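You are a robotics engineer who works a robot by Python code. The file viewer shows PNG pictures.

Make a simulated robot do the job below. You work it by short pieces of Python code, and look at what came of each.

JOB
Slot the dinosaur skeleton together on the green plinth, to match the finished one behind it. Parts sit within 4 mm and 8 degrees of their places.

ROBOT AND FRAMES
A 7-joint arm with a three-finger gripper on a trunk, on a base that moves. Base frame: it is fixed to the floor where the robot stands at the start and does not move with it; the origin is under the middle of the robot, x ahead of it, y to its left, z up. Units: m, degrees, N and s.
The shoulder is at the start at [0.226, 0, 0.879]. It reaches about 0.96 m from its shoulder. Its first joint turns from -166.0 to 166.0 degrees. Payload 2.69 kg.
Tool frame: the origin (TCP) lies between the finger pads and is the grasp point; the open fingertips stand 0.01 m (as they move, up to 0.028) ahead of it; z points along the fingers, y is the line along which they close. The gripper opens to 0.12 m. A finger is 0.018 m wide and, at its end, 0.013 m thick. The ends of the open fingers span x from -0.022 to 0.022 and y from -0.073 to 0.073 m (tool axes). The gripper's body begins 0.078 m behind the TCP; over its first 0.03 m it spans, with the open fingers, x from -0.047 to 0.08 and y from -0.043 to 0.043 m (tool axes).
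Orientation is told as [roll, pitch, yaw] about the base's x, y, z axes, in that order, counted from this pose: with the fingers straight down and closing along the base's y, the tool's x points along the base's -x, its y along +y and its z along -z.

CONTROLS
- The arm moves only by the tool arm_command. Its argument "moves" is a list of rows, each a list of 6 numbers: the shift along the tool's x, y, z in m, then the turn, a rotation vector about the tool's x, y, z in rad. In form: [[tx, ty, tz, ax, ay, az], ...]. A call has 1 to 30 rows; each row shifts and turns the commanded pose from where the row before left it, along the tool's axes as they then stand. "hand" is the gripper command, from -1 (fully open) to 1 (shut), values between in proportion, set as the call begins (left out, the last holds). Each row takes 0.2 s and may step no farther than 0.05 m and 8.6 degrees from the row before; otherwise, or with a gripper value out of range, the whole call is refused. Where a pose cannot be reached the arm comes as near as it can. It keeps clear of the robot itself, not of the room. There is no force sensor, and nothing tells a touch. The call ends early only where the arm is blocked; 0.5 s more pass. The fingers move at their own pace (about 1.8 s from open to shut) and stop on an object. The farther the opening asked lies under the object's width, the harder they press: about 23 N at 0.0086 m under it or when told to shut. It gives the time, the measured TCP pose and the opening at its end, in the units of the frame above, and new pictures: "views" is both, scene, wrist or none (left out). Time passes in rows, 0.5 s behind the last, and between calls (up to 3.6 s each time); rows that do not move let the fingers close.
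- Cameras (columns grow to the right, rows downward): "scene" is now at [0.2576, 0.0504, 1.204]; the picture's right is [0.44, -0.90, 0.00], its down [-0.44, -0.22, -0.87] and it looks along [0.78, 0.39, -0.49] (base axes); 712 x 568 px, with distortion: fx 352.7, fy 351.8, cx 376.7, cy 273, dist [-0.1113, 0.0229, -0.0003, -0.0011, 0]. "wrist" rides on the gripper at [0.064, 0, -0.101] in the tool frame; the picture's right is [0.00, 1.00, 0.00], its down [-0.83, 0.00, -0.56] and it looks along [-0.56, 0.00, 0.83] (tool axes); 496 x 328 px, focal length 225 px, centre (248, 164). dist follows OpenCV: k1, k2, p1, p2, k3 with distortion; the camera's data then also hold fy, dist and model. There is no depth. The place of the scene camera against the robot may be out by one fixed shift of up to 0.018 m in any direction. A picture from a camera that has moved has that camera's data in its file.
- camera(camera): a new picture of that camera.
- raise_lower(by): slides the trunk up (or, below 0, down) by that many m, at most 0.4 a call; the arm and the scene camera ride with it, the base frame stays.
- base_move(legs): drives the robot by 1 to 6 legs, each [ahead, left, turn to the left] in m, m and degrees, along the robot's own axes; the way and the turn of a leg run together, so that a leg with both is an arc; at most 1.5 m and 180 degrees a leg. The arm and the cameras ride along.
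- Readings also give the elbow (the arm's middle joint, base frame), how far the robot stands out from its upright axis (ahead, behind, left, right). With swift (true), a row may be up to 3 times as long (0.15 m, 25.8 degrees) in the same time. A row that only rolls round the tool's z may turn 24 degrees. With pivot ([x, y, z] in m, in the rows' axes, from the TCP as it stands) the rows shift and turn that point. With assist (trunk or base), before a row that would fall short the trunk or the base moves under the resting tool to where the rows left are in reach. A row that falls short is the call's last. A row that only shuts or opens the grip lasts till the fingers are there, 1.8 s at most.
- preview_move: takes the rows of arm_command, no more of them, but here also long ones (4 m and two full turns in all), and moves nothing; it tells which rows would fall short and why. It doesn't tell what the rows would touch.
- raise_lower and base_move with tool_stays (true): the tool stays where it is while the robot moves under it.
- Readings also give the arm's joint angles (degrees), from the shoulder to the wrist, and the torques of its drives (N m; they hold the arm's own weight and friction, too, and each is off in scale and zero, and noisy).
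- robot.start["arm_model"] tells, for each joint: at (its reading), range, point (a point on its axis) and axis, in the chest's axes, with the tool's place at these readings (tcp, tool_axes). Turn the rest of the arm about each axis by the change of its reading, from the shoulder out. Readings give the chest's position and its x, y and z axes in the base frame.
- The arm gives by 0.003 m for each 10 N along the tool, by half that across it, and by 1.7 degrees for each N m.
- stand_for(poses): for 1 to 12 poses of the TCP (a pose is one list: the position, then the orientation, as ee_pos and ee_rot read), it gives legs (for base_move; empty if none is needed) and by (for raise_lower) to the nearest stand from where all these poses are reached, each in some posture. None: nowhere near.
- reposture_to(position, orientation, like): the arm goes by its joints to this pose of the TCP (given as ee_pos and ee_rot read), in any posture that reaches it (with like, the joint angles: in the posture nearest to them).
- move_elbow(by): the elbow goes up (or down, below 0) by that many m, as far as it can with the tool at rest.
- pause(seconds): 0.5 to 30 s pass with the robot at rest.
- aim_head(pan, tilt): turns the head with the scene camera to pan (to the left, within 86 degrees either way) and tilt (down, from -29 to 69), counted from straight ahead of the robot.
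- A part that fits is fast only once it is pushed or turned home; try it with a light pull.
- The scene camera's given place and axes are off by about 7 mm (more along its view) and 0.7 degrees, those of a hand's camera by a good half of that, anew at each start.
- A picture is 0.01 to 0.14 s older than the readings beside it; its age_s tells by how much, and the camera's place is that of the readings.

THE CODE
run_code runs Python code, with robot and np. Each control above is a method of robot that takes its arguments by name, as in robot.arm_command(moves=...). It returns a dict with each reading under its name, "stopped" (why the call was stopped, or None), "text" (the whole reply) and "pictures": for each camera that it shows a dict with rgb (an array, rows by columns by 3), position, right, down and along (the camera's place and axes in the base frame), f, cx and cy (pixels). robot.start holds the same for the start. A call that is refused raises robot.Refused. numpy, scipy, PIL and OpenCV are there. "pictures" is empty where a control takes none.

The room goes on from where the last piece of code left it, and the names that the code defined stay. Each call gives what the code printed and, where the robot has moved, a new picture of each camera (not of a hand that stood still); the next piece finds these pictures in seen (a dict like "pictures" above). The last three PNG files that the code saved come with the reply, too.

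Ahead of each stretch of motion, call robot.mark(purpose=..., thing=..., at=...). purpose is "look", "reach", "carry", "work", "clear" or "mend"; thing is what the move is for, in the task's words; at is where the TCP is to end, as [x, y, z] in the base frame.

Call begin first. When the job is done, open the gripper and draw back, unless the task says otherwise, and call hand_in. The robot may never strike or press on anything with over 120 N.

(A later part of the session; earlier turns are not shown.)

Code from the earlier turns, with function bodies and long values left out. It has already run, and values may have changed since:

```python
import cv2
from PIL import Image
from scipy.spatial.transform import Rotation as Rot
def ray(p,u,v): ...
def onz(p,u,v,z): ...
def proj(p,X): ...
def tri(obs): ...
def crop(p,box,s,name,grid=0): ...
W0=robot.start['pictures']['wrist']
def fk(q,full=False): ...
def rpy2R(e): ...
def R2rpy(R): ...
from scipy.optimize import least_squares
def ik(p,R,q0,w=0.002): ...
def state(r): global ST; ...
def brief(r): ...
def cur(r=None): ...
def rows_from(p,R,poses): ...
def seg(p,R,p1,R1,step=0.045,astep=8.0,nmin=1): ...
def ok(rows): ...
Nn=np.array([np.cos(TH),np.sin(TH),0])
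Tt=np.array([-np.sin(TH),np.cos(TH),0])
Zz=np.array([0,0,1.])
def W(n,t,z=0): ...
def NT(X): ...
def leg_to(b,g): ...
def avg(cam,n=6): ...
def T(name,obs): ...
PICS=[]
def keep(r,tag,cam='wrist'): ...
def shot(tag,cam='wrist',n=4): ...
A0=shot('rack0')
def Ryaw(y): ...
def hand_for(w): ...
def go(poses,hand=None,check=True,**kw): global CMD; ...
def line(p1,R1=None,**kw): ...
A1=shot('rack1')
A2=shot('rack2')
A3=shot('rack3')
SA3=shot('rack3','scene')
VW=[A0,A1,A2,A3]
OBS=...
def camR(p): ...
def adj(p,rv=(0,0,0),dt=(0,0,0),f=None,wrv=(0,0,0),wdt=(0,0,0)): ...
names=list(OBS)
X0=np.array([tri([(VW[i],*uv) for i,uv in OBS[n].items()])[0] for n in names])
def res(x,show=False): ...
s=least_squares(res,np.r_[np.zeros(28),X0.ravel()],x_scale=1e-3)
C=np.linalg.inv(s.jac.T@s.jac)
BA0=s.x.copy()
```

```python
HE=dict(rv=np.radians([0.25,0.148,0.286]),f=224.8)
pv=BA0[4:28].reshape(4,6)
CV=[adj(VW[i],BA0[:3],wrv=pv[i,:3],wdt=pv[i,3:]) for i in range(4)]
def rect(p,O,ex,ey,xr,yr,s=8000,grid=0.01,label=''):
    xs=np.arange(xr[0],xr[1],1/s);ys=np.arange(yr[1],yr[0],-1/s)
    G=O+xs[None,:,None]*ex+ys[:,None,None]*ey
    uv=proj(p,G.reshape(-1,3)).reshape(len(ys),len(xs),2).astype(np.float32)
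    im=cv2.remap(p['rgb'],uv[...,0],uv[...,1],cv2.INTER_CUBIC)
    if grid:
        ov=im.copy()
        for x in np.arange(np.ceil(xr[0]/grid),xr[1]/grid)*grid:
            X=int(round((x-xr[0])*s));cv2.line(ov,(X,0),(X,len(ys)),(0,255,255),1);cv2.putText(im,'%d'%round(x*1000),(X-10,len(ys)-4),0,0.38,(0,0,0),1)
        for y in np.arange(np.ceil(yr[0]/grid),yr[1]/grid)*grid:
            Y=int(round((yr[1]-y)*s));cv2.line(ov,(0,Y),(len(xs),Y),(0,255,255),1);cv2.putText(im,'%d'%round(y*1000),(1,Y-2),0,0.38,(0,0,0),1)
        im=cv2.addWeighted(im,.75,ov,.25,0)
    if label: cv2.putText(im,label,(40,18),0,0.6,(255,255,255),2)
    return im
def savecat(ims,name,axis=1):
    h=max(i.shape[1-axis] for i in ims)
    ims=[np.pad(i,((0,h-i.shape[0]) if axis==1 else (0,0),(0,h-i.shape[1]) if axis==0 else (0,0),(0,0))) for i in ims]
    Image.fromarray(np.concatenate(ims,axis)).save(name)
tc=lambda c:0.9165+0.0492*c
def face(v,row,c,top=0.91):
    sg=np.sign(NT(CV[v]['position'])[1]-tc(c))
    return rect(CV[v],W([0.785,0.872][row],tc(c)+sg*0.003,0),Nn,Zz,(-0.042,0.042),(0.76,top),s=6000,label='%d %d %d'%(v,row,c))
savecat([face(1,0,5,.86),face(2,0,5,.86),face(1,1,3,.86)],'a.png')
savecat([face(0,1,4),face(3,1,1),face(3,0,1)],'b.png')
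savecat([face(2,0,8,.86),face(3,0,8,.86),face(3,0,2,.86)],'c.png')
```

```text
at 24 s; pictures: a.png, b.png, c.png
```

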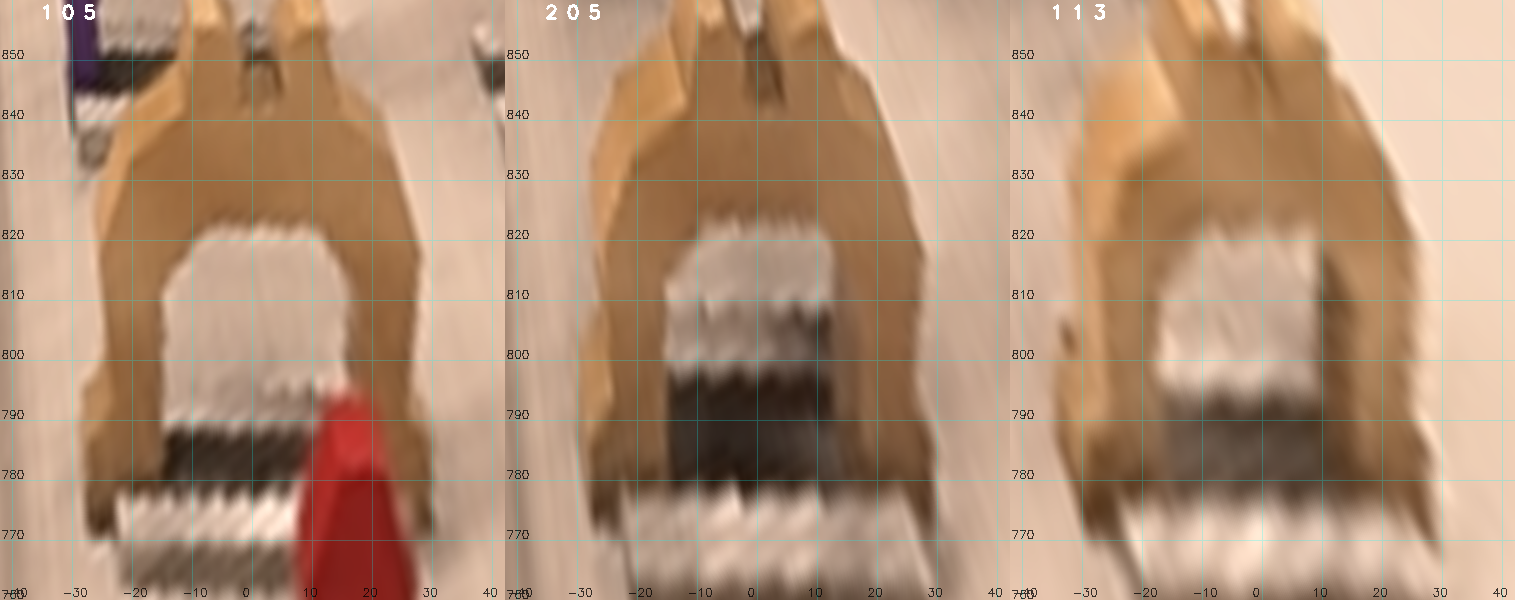

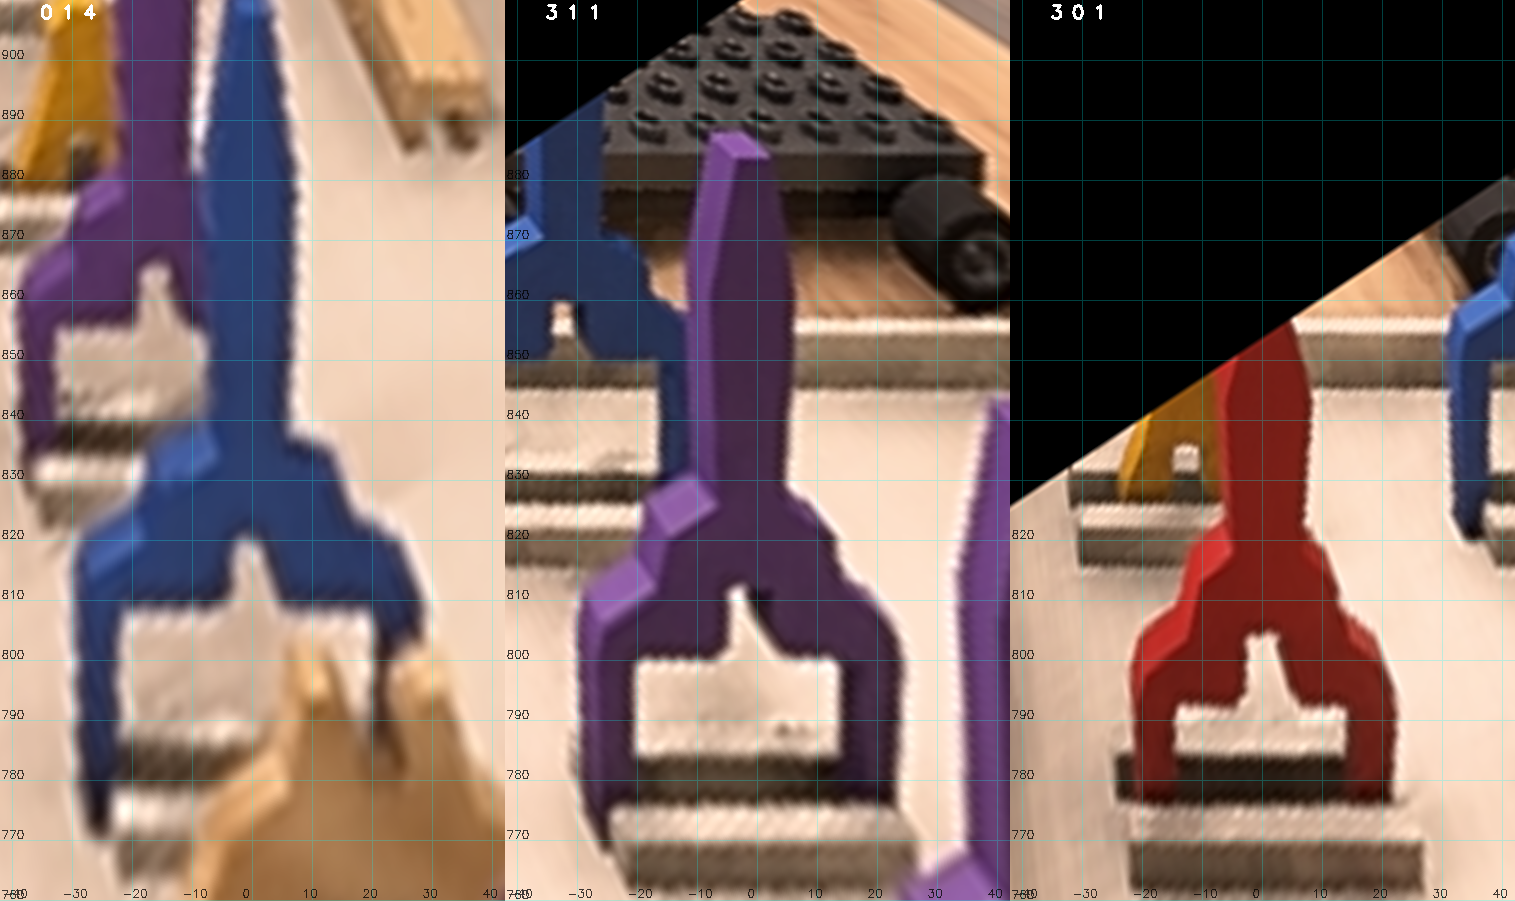

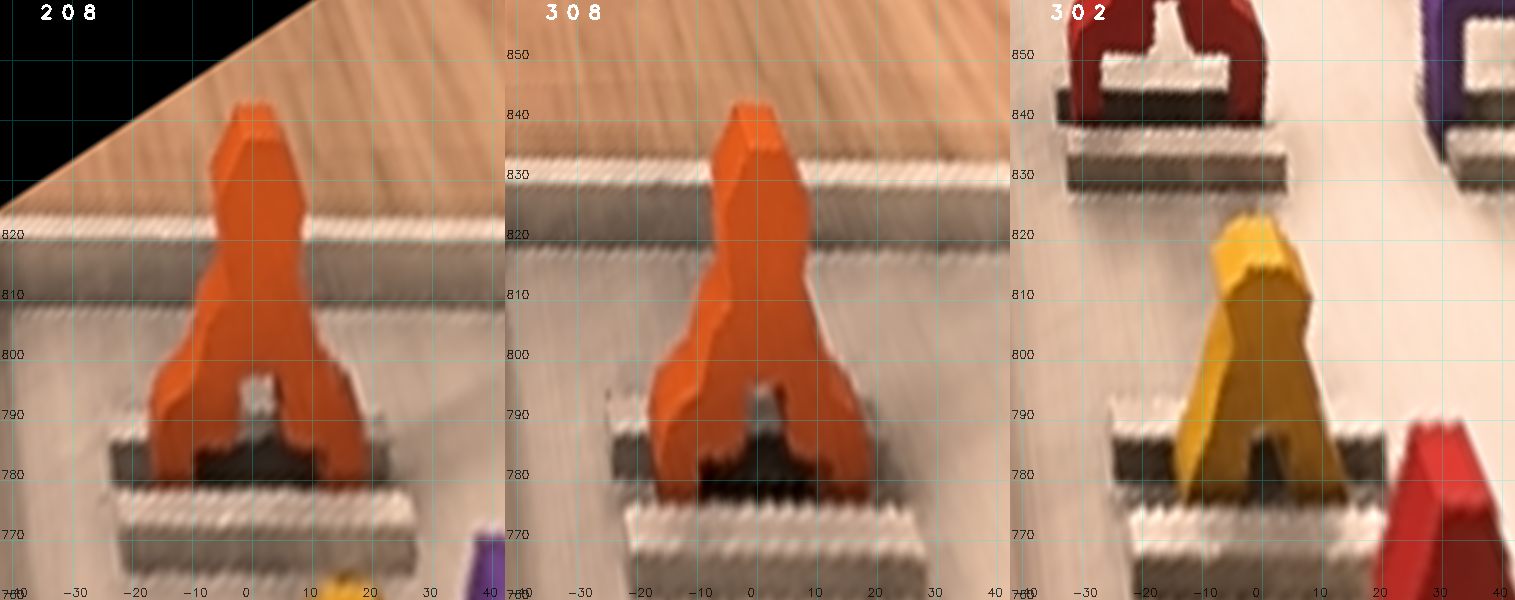

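```python
crop(A2,(330,95,470,260),7,'a.png',10);crop(A2,(30,115,150,240),7,'b.png',10);crop(A3,(150,85,350,235),7,'c.png',10)
```

```text
at 24 s; pictures: a.png, b.png, c.png
```

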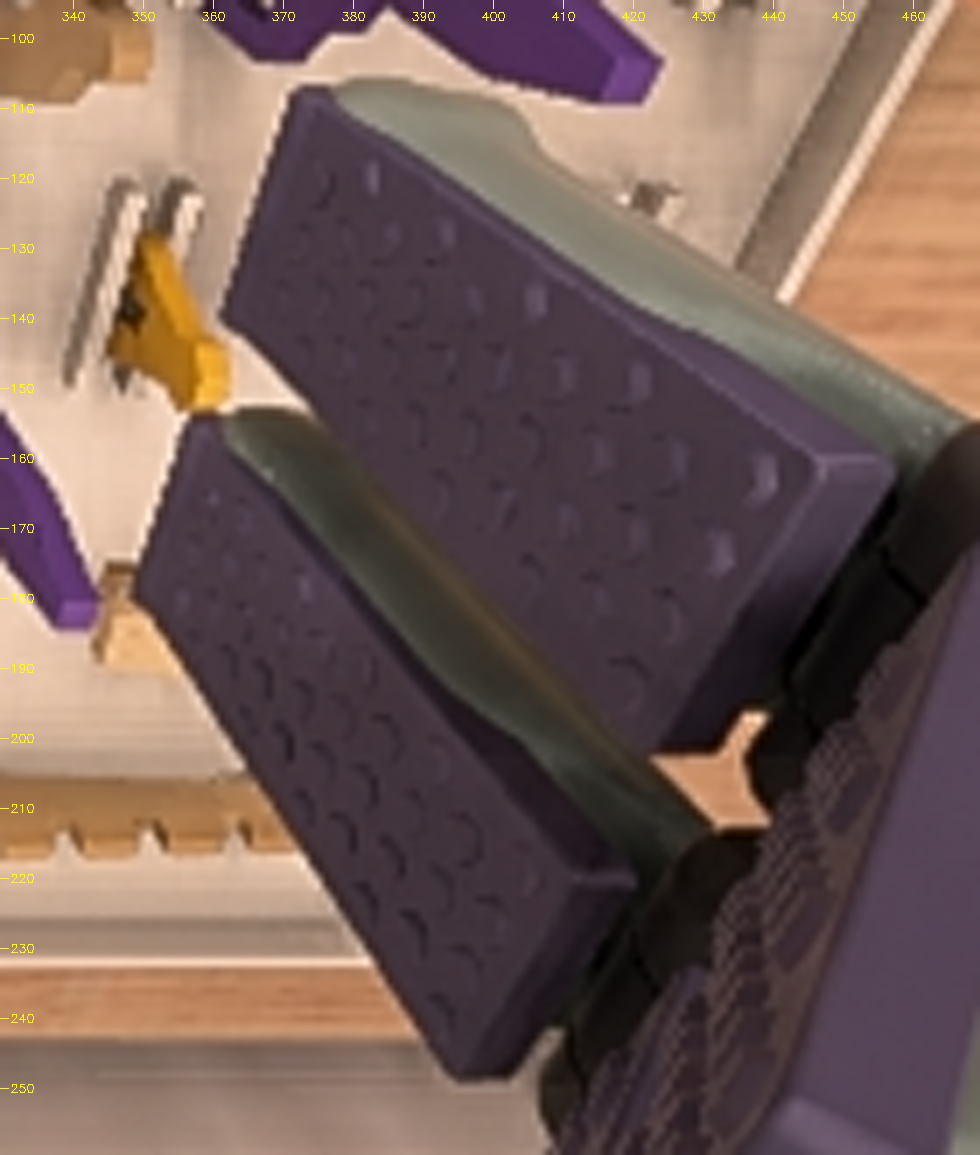

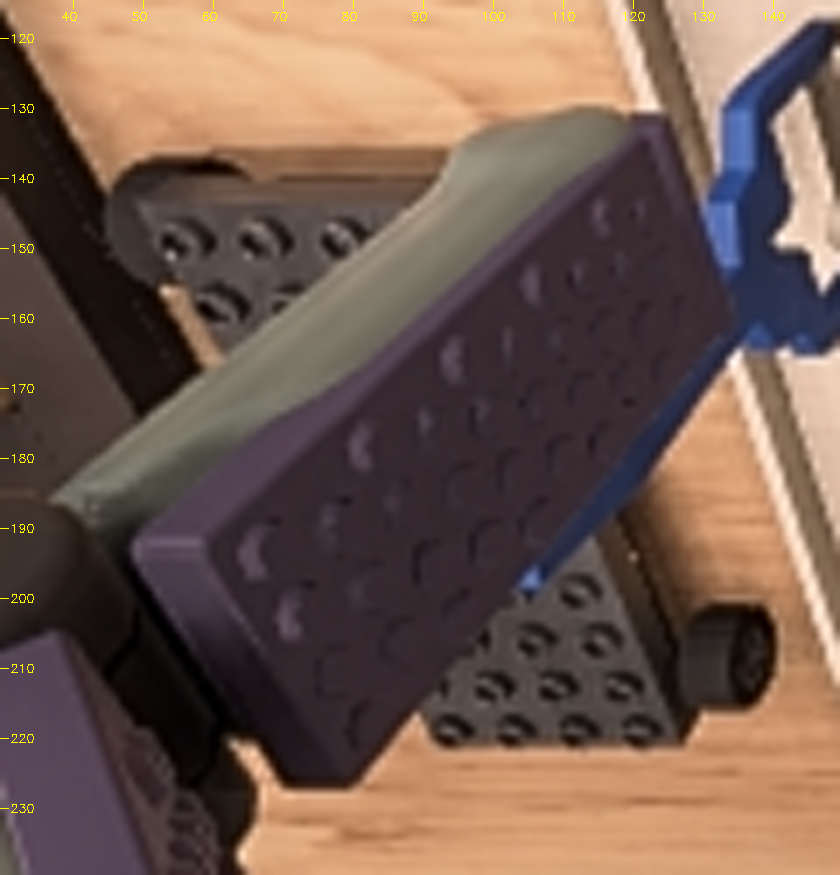

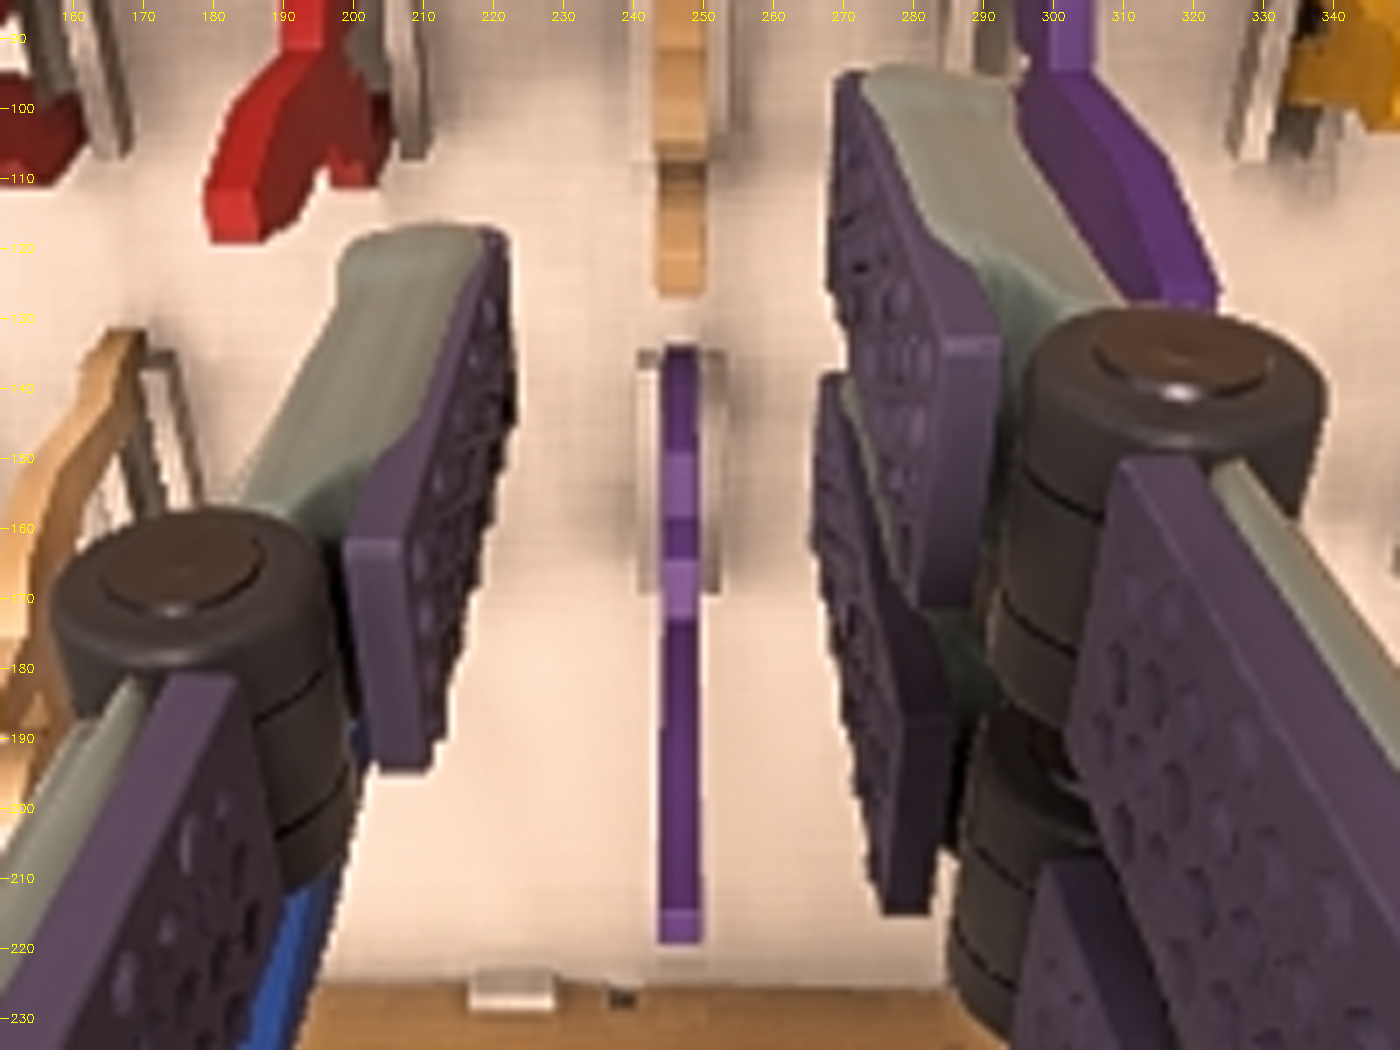

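```python
# nominal camera in tool frame
for p in (W0,):
    Rt=rpy2R(robot.start['ee_rot']);print(Rt.T@camR(p),Rt.T@(p['position']-robot.start['ee_pos']))
ang=np.arctan2(0.064,0.096)
ca,sa=0.8315,0.5555;nn=np.hypot(ca,sa);ca/=nn;sa/=nn
RC=np.array([[0,-ca,-sa],[1,0,0],[0,-sa,ca]]);PC=np.array([0.064,0,-0.101])
def toolcam(rv,dt,f=224.8):
    Rn=RC@Rot.from_rotvec(rv).as_matrix()
    return dict(position=PC+np.array(dt),right=Rn[:,0],down=Rn[:,1],along=Rn[:,2],f=f,cx=248.,cy=164.)
def px(X,Y,x0,y0,s): return (X/s+x0-.5,Y/s+y0-.5)
op=[((.009,-.06,.01),px(667,113,30,115,7)),((-.009,-.06,.01),px(738,322,30,115,7)),
((.022,.06,.01),px(293,87,330,95,7)),((.004,.06,.01),px(217,316,330,95,7)),((-.004,.06,.01),px(188,416,330,95,7)),((-.022,.06,.01),px(131,597,330,95,7))]
cl=[((.009,-.013,0),px(506,229,150,85,7)),((-.009,-.013,0),px(516,420,150,85,7)),((.022,.013,0),px(836,73,150,85,7)),((.004,.013,0),px(826,278,150,85,7)),((-.004,.013,0),px(820,374,150,85,7)),((-.022,.013,0),px(811,545,150,85,7))]
def rf(x):
    c=toolcam(HE['rv'],x[:3])
    r=[proj(c,np.array(P)+[0,np.sign(P[1])*x[4],0])[0]-uv for P,uv in op]+[proj(c,np.array(P)+[0,np.sign(P[1])*x[4],x[3]])[0]-uv for P,uv in cl]
    return np.ravel(r)
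s=least_squares(rf,[0,0,0,.028,0],x_scale=1e-3);print(s.x*1000,s.fun.round(1))
TC=toolcam(HE['rv'],s.x[:3])
def onx(c,uv,x): o,d=ray(c,*uv);return o+d*(x-o[0])/d[0]
print('open top',onx(TC,px(205,545,30,115,7),.009),onx(TC,px(820,460,330,95,7),.022),onx(TC,px(572,878,330,95,7),-.004))
print('26 top',onx(TC,px(404,545,150,85,7),.009),onx(TC,px(944,342,150,85,7),.022),onx(TC,px(928,772,150,85,7),-.009),onx(TC,px(886,912,150,85,7),-.022))
print('26 back of tip',onx(TC,px(338,255,150,85,7),.007),onx(TC,px(240,500,150,85,7),.007),onx(TC,px(1018,90,150,85,7),.020))
print('knuckle',onx(TC,px(50,600,150,85,7),.009),onx(TC,px(330,590,150,85,7),.009),onx(TC,px(1025,400,150,85,7),.022),onx(TC,px(1327,400,150,85,7),.022))
```

```text
[[ 0.0057 -0.8315 -0.5555]
 [ 1.      0.0055  0.0019]
 [ 0.0014 -0.5556  0.8315]] [ 0.066   0.0008 -0.1034]
[-5.9117  1.5021  6.8651 29.0441  0.3797] [ 0.2  1.3  0.   1.3 -0.4 -1.1  0.1  0.   0.2 -1.   0.2 -0.3 -0.4  0.1  0.2  0.3 -0.1 -0.5 -0.1  0.9  0.1 -0.6  0.2 -0.3]
open top [ 0.009  -0.0615 -0.0365] [ 0.022   0.0607 -0.0381] [-0.004   0.0608 -0.0376]
26 top [ 0.009  -0.0146 -0.0186] [ 0.022   0.0151 -0.0194] [-0.009   0.017  -0.0179] [-0.022   0.0152 -0.0175]
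26 back of tip [ 0.007  -0.0272  0.0286] [ 0.007  -0.0262 -0.0103] [0.02   0.0281 0.0302]
knuckle [ 0.009  -0.0331 -0.0239] [ 0.009  -0.018  -0.0231] [ 0.022   0.0181 -0.0259] [ 0.022   0.0328 -0.026 ]
at 24 s; pictures: none, as the robot has not moved
```

```python
def face2(v,row,c,z0,z1,s=8000):
    sg=np.sign(NT(CV[v]['position'])[1]-tc(c))
    return rect(CV[v],W([0.785,0.872][row],tc(c)+sg*0.003,0),Nn,Zz,(-0.035,0.035),(z0,z1),s=s,label='%d %d %d'%(v,row,c))
savecat([face2(1,0,5,.76,.885),face2(0,1,3,.76,.885),face2(3,1,3,.76,.885)],'a.png')
ims=[rect(CV[v],W(1.0205-0.003,0,0),-Tt,Zz,(-1.34,-0.89),(0.755,0.855),s=3400,label=str(v)) for v in (1,2,3)]
savecat(ims,'b.png',0)
ims=[rect(CV[v],W(1.0205-0.003,0,0),-Tt,Zz,xr,(0.755,0.855),s=7000,label=str(v)) for v,xr in ((2,(-1.10,-0.89)),(2,(-1.31,-1.10)))]
savecat(ims,'c.png',0)
```

```text
at 24 s; pictures: a.png, b.png, c.png
```

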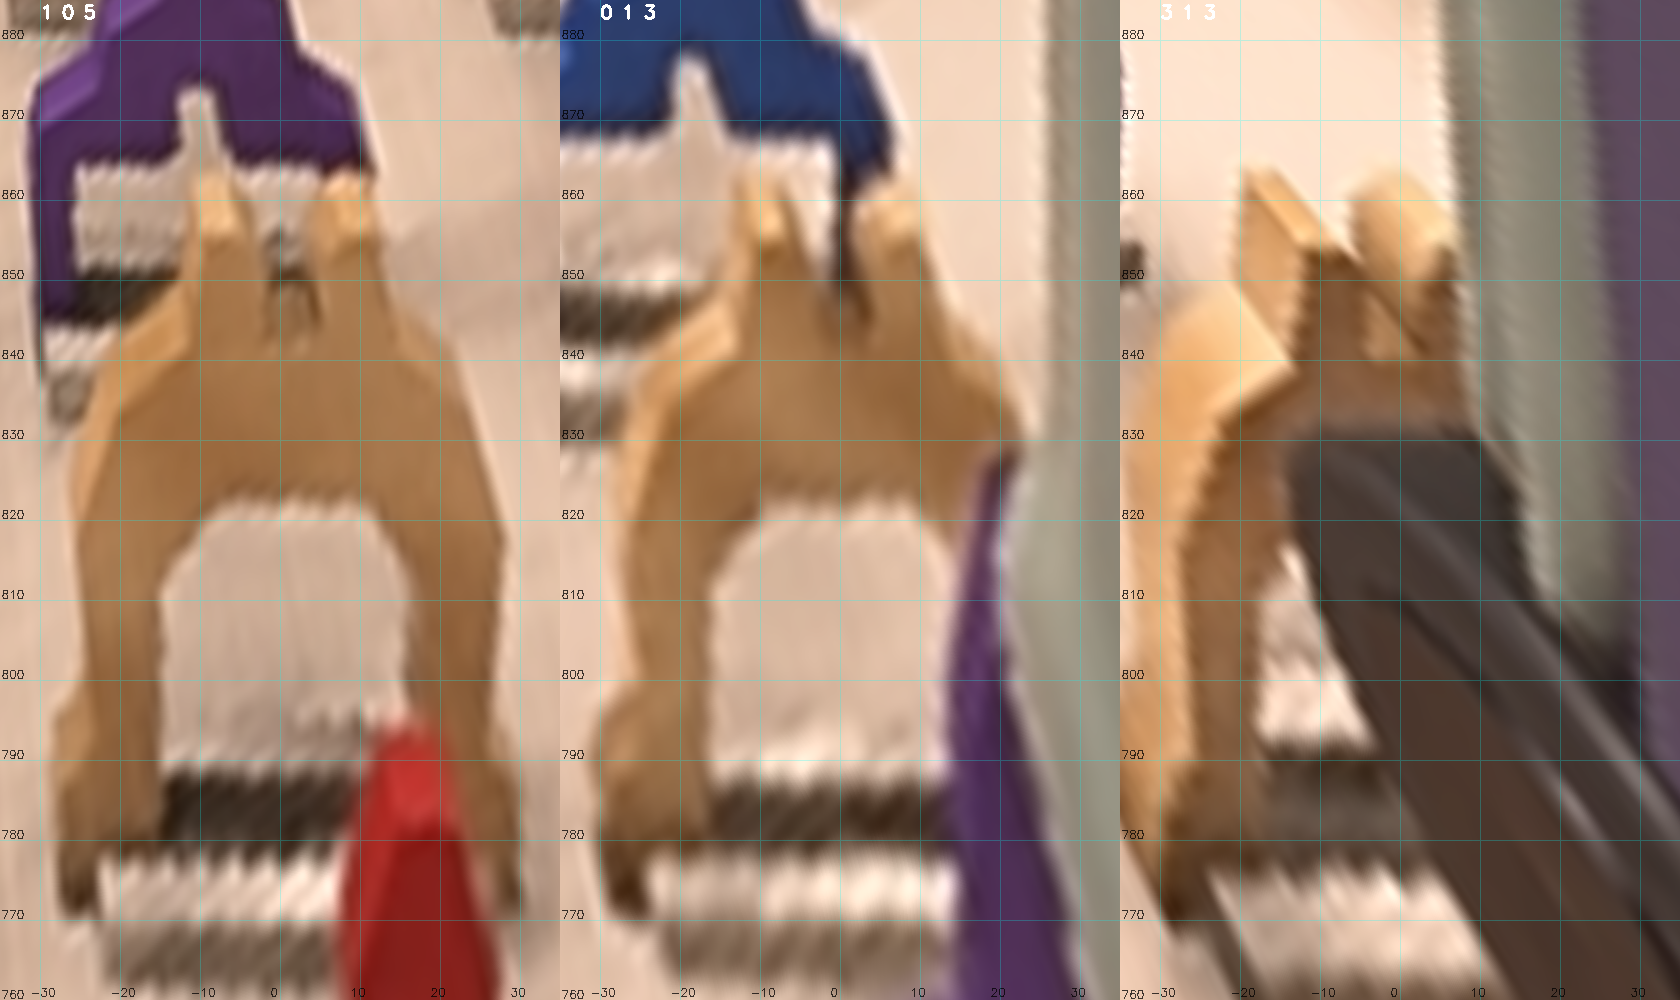

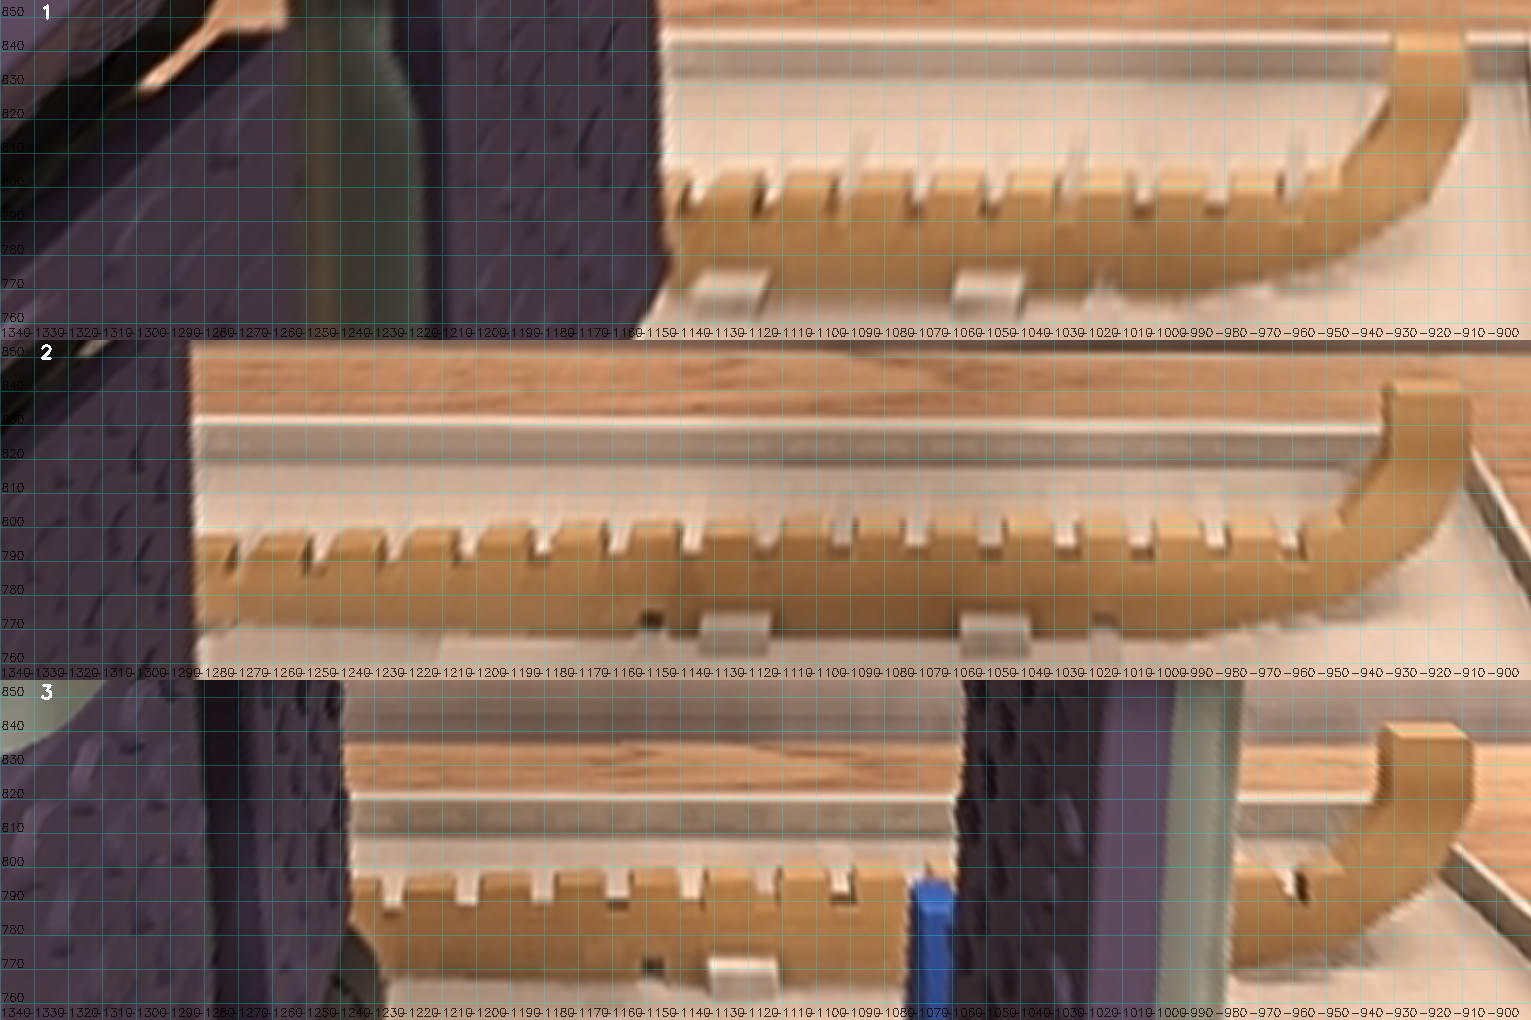

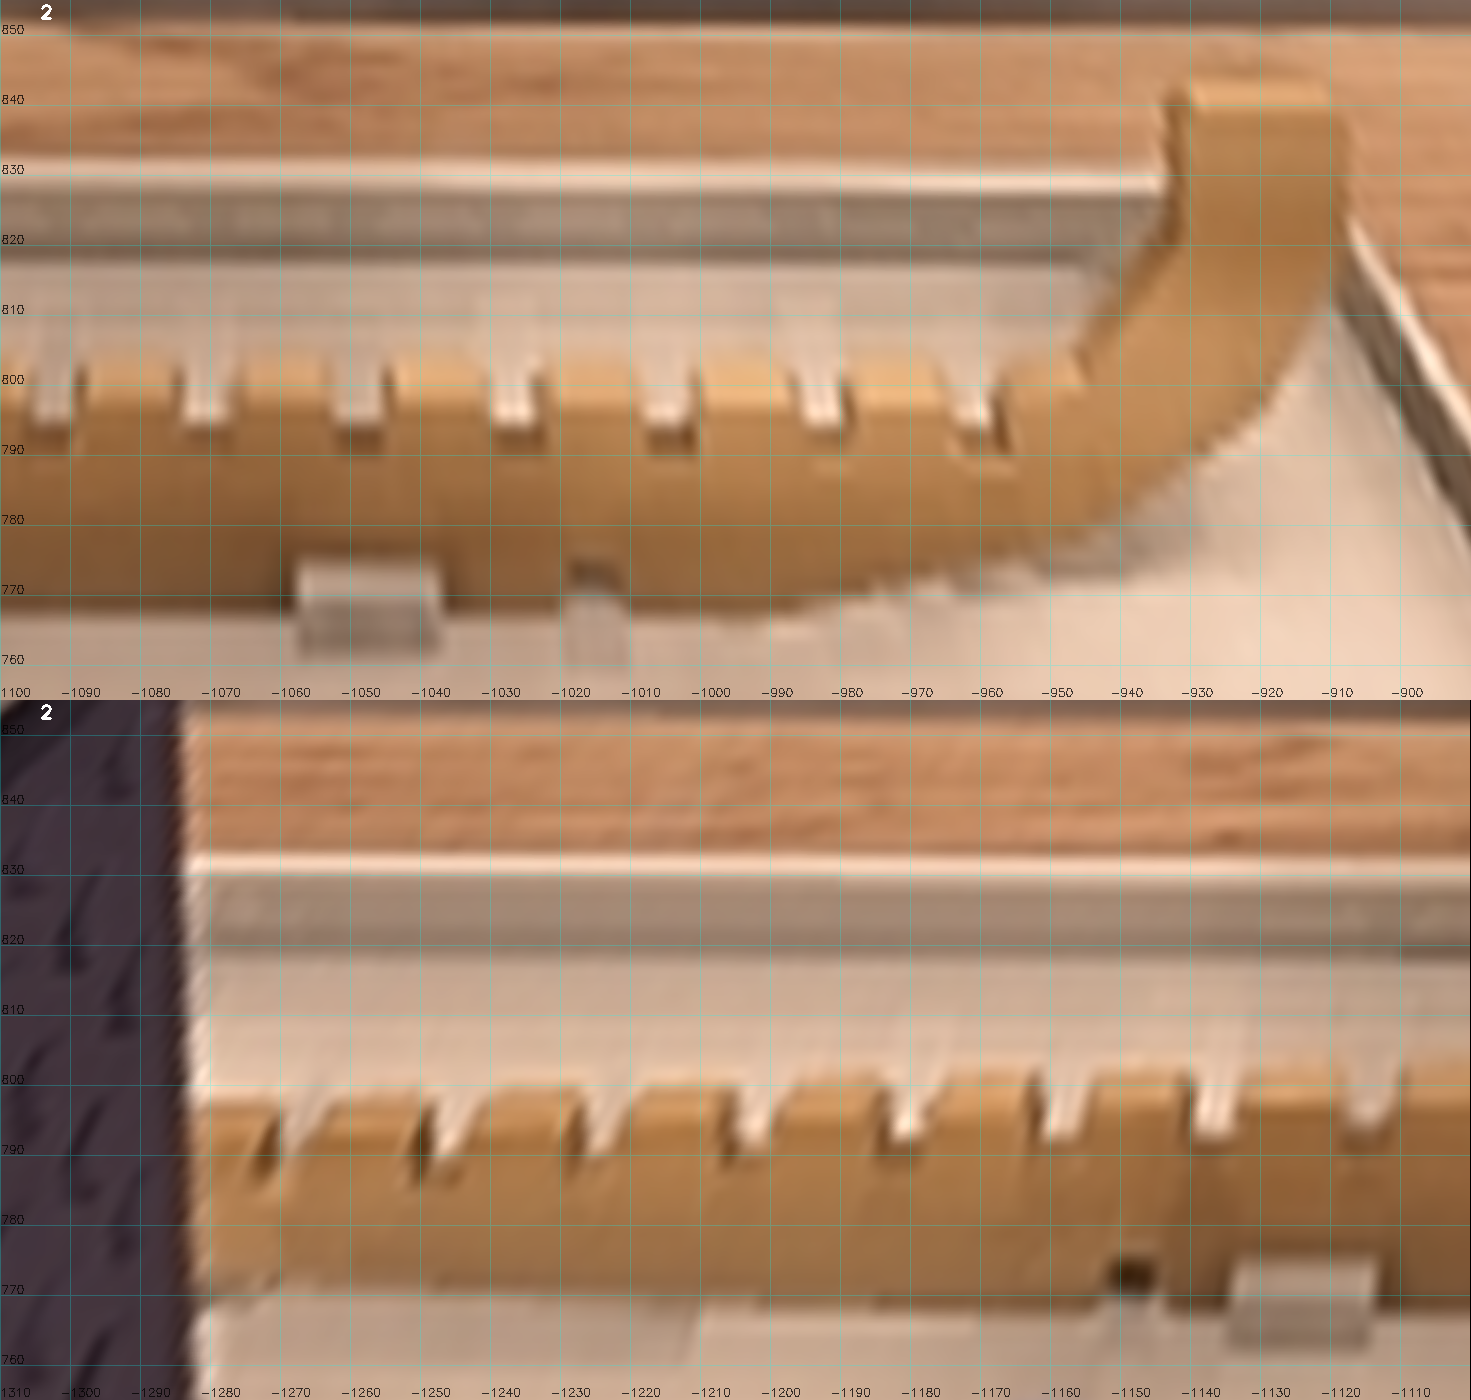

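```python
from scipy.spatial import cKDTree
from scipy import ndimage as ndi
MNT=np.stack([Nn,Tt,Zz])
HE['dt']=np.array([-5.9,1.5,6.9])
def orth(M): U,_,Vt=np.linalg.svd(M);return U@Vt
def rv2R(v): return Rot.from_rotvec(np.radians(v)).as_matrix()
def toolpose(p):
    # tool pose (NT, mm) belonging to a wrist picture, from its own camera data
    Rt=MNT@orth(camR(p))@RC.T; return MNT@p['position']*1000-Rt@PC*1000,Rt
def mkcam(tp,Rt,rv=None,dt=None,f=None):
    rv=HE['rv'] if rv is None else rv;dt=HE['dt'] if dt is None else dt
    return dict(C=tp+Rt@(PC*1000+dt),R=Rt@RC@Rot.from_rotvec(rv).as_matrix(),f=f or HE['f'],c=np.array([248.,164.]))
def pj(c,X):
    Y=(X-c['C'])@c['R'];xy=Y[...,:2]/Y[...,2:3]
    if 'dist' in c:
        k1,k2,p1,p2,k3=c['dist'];x,y=xy[...,0],xy[...,1];r2=x*x+y*y;g=1+k1*r2+k2*r2*r2
        xy=np.stack([x*g+2*p1*x*y+p2*(r2+2*x*x),y*g+p1*(r2+2*y*y)+2*p2*x*y],-1)
    return xy*c['f']+c['c']
def prism(poly,o,R=np.eye(3),h=6.0,use=True,name=''):
    # local axes: u (0), thickness (1), up (2)
    return dict(poly=np.array(poly,float),o=np.array(o,float),R=R,h=h,use=use,name=name)
def verts(P):
    q=P['poly'];n=len(q);L=np.zeros((2*n,3));L[:n,0]=L[n:,0]=q[:,0];L[:n,2]=L[n:,2]=q[:,1];L[:n,1]=-P['h']/2;L[n:,1]=P['h']/2
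    return L@P['R'].T+P['o']
def sym(half):
    h=np.array(half,float);return np.r_[h,h[::-1]*[-1,1]]
def box(a,b,c,d): return [(a,c),(b,c),(b,d),(a,d)]
def occluded(P,C,X,eps=0.25):
    a=(X-P['o'])@P['R'];c=(C-P['o'])@P['R'];d=c-a;q=P['poly']
    lo=np.array([q[:,0].min()+eps,-P['h']/2+eps,q[:,1].min()+eps]);hi=np.array([q[:,0].max()-eps,P['h']/2-eps,q[:,1].max()-eps])
    d=np.where(np.abs(d)<1e-9,1e-9,d);t1=(lo-a)/d;t2=(hi-a)/d
    tn=np.maximum(np.minimum(t1,t2).max(1),0);tf=np.minimum(np.maximum(t1,t2).min(1),1);idx=np.where(tf>tn)[0]
    out=np.zeros(len(X),bool)
    if len(idx)==0: return out
    s=8;m0=q.min(0)-1;sz=np.ceil((q.max(0)-m0+1)*s).astype(int);M=np.zeros((sz[1],sz[0]),np.uint8)
    cv2.fillPoly(M,[np.round((q-m0)*s*16).astype(np.int32)],1,shift=4);M=cv2.erode(M,np.ones((5,5),np.uint8))
    K=np.linspace(0,1,48);tt=tn[idx,None]+(tf-tn)[idx,None]*K
    U=(a[idx,None,0]+d[idx,None,0]*tt-m0[0])*s;Z=(a[idx,None,2]+d[idx,None,2]*tt-m0[1])*s
    out[idx]=M[np.clip(Z.round().astype(int),0,sz[1]-1),np.clip(U.round().astype(int),0,sz[0]-1)].any(1);return out
def ztip(w): return 29.3-0.0054*max(w-60+0,0)**2*0+ (np.sqrt(max(57**2-(w/2+12.5-30)**2,1))-57)
def fingermask(w,shape=(328,496),pad=2):
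    c=mkcam(np.zeros(3),np.eye(3));M=np.zeros(shape,np.uint8);zt=ztip(w);y=w/2
    for sg,xs in ((-1,[(-9.5,9.5)]),(1,[(-22.5,-3.5),(3.5,22.5)])):
        for x0,x1 in xs:
            for pl in ([(y,zt),(y+14.5,zt+.5),(y+15,zt-46),(y+.5,zt-48)],[(y+4,zt-47),(y+20.5,zt-47),(y+21,zt-60),(y+4,zt-60)],[(y+3,zt-55),(y+19,zt-55),(42,-76),(17,-76)]):
                P=np.array([(x,sg*a,b) for x in (x0,x1) for a,b in pl]);uv=pj(c,P)
                cv2.fillConvexPoly(M,cv2.convexHull(np.clip(uv,-2000,2000).round().astype(np.int32)),1)
    M[312:]=1
    if pad: M=cv2.dilate(M,np.ones((2*pad+1,2*pad+1),np.uint8))
    return M>0
def samples(prs,c,mask=None,shape=(328,496),step=1.2,sep=2.2):
    I0=[];I1=[];F=[];OW=[];EID=[];off=0;Vs=[]
    for k,P in enumerate(prs):
        V=verts(P);Vs.append(V);n=len(P['poly']);q=P['poly']
        if P['use'] is not None:
            e=np.roll(q,-1,0)-q;e/=np.linalg.norm(e,axis=1)[:,None]+1e-12;cl=((c['C']-P['o'])@P['R'])[[0,2]]
            side=np.sign(e[:,0]*(cl[1]-q[:,1])-e[:,1]*(cl[0]-q[:,0]))
            E=[(i,(i+1)%n) for i in range(n)]+[(n+i,n+(i+1)%n) for i in range(n)]+[(i,i+n) for i in range(n) if e[i]@e[i-1]<0.9 or side[i]!=side[i-1]]
            dep=(V-c['C'])@c['R'][:,2];uv=pj(c,V)
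            for a,b in E:
                if min(dep[a],dep[b])<15: continue
                L=np.linalg.norm(uv[a]-uv[b])
                if L<2.2: continue
                m=min(int((L-1.6)/step)+1,400);fr=np.linspace(.8/L,1-.8/L,m+2)[1:-1]
                fr=fr/dep[b]/(fr/dep[b]+(1-fr)/dep[a])
                I0+=[off+a]*m;I1+=[off+b]*m;F+=list(fr);OW+=[k]*m;EID+=[(off+a)*10000+off+b]*m
        off+=2*n
    V=np.concatenate(Vs);I0,I1,F,OW,EID=map(np.array,(I0,I1,F,OW,EID))
    X=V[I0]*(1-F[:,None])+V[I1]*F[:,None];uv=pj(c,X)
    g=(uv[:,0]>3)&(uv[:,0]<shape[1]-4)&(uv[:,1]>3)&(uv[:,1]<shape[0]-4)
    if mask is not None: g[g]&=~mask[uv[g,1].round().astype(int),uv[g,0].round().astype(int)]
    for P in prs:
        ii=np.where(g)[0];g[ii[occluded(P,c['C'],X[ii])]]=False
    I0,I1,F,OW,EID,X,uv=[a[g] for a in (I0,I1,F,OW,EID,X,uv)]
    d=V[I1]-V[I0];d/=np.linalg.norm(d,axis=1)[:,None];tg=pj(c,X+d*.1)-uv;tg/=np.linalg.norm(tg,axis=1)[:,None]+1e-12;nr=tg[:,::-1]*[-1,1]
    good=np.array([bool(prs[k]['use']) for k in OW],bool)
    if len(uv)>1:
        pr=cKDTree(uv).query_pairs(sep+.3,output_type='ndarray')
        if len(pr):
            i,j=pr.T;dd=uv[j]-uv[i];dn=np.abs((dd*nr[i]).sum(1));dtg=np.abs((dd*tg[i]).sum(1))
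            b=(EID[i]!=EID[j])&(np.abs((tg[i]*tg[j]).sum(1))>.8)&(dn>0.45)&(dn<sep)&(dtg<.8)
            good[i[b]]=False;good[j[b]]=False
    return dict(I0=I0,I1=I1,F=F,OW=OW,uv=uv,nr=nr,good=good,X=X)
def prep(p):
    if 'spl' not in p: p['spl']=[ndi.spline_filter(p['rgb'][...,k].astype(float),3) for k in range(3)]
    return p['spl']
def search(p,S,rad=2.0,thr=7.):
    sp=prep(p);ds=np.arange(-rad-.75,rad+.76,.25);nr=S['nr'];tg=nr[:,::-1]*[1,-1];pr=0
    for o in (-.6,0,.6):
        Q=S['uv'][:,None]+nr[:,None]*ds[None,:,None]+o*tg[:,None]
        pr=pr+np.stack([ndi.map_coordinates(a,[Q[...,1],Q[...,0]],order=3,prefilter=False,mode='nearest') for a in sp],-1)/3
    g=np.linalg.norm(pr[:,4:]-pr[:,:-4],axis=2)/np.sqrt(3);dd=ds[2:-2]
    pk=(g[:,1:-1]>=g[:,:-2])&(g[:,1:-1]>g[:,2:]);sc=g[:,1:-1]*pk*np.exp(-.5*(dd[1:-1]/(rad*.8))**2)
    k=sc.argmax(1)+1;ar=np.arange(len(k));a,b,c_=g[ar,k-1],g[ar,k],g[ar,k+1]
    d=dd[k]+.25*np.clip(.5*(a-c_)/np.minimum(a-2*b+c_,-1e-9),-.5,.5)
    okk=S['good']&(b>thr)&pk.any(1)
    return dict(I0=S['I0'][okk],I1=S['I1'][okk],F=S['F'][okk],OW=S['OW'][okk],nr=nr[okk],tgt=(S['uv']+nr*d[:,None])[okk],w=np.clip(b[okk]/25,0.3,1),d=d[okk])
def eres(V,c,M):
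    X=V[M['I0']]*(1-M['F'][:,None])+V[M['I1']]*M['F'][:,None];return ((pj(c,X)-M['tgt'])*M['nr']).sum(1)
def allv(prs): return np.concatenate([verts(P) for P in prs])
def overlay(p,prs,c,bx,s,name=None,mask=None,shape=None):
    S=samples(prs,c,mask,shape=p['rgb'].shape[:2],step=0.8);x0,y0,x1,y1=bx
    im=cv2.resize(np.ascontiguousarray(p['rgb'][y0:y1,x0:x1]),None,fx=s,fy=s,interpolation=cv2.INTER_CUBIC)
    for (u,v),g in zip(S['uv'],S['good']):
        cv2.circle(im,(int(((u-x0+.5)*s-.5)*16),int(((v-y0+.5)*s-.5)*16)),12,(0,255,0) if g else (0,200,255),-1,cv2.LINE_AA,4)
    if name: Image.fromarray(im).save(name)
    return im
# half outlines from the notch's root outward, round to the top (mm above the tray floor)
SH={'Y':[(3.3,18),(3.3,10),(5.5,6),(6,0),(14,0),(13.5,8),(6.2,32),(7.3,41.5),(3,46.5)],
'O':[(3.3,27.5),(3.3,19.5),(5.5,15.5),(10,15.5),(11,0),(17,0),(18,20),(16,25),(11,29),(8.5,39),(6.2,42),(7.3,56),(3,68)],
'R':[(3.3,35),(3.3,27),(5.5,23),(14.5,23),(15,0),(21,0),(22,27),(20,33),(13,37),(11,46),(6.2,50),(7.3,72),(3,90.5)],
'P':[(3.3,43),(3.3,35),(5.5,31),(18.5,31),(19,0),(25,0),(26,35),(24,41),(16,45),(13.5,54),(6.2,58),(7.3,90),(3,114)],
'B':[(3.3,51),(3.3,43),(5.5,39),(22.5,39),(23,0),(29,0),(30,43),(27,49),(18,53),(15,62),(6.2,66),(7.3,107),(3,136)],
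'L':[(9,52),(15.5,41),(15.5,0),(29,0),(29,15),(25,20),(26.5,47),(21,64),(12.5,69.5),(10.5,85),(5.5,85),(3.3,80),(3.3,72)]}
RACK=[list('YRYRRLPYO'),list('BPPLBPYOO')]
print([ztip(w) for w in (0,6,26,60,120)])
def Rz(a): return rv2R([0,0,a])
def rackmodel(G,SHP,off,present=None,rails=True):
    # G: tray frame n,t,z,yaw,pitch_t,row gap, rail half length, rail height, rail inner, rail width, thickness
    R=Rz(G[3]);o=np.array(G[:3]);prs=[]
    for r_ in range(2):
        for c_ in range(9):
            b=o+R@[r_*G[5],c_*G[4],0];k=RACK[r_][c_];d=off[r_,c_]
            if present is None or present[r_][c_]:
                prs.append(prism(sym(SHP[k]),b+R@[d[0],d[1],0],R@rv2R([d[2],0,0]),G[10],name=(r_,c_)))
            if rails:
                for sg in (-1,1): prs.append(prism(box(-G[6],G[6],0,G[7]),b+R@[0,sg*(G[8]+G[9]/2),0],R,G[9],name='rail'))
    return prs
G0=np.array([791.5,918,762.6,0,49.2,86,24,6,3.6,4,6.0]);OFF=np.zeros((2,9,3))
def viewcam(p,d=np.zeros(6),**k):
    tp,Rt=toolpose(p);return mkcam(tp+d[3:],rv2R(d[:3])@Rt,**k)
for p in VW: p['mask']=fingermask(120 if p is not A3 else 26)
prs=rackmodel(G0,SH,OFF)
overlay(A2,prs,viewcam(A2),(90,30,496,220),4,'a.png',A2['mask']);overlay(A3,prs,viewcam(A3),(0,30,440,250),3.6,'b.png',A3['mask'])
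Image.fromarray(np.concatenate([np.where(p['mask'][...,None],p['rgb']//2+np.array([100,0,0],np.uint8),p['rgb']) for p in (A2,A3)],1)).save('c.png')
```

```text
[np.float64(26.547119739208274), np.float64(27.42485827646181), np.float64(29.122090774627434), np.float64(27.912498595189913), np.float64(10.2835490706174)]
at 24 s; pictures: a.png, b.png, c.png
```

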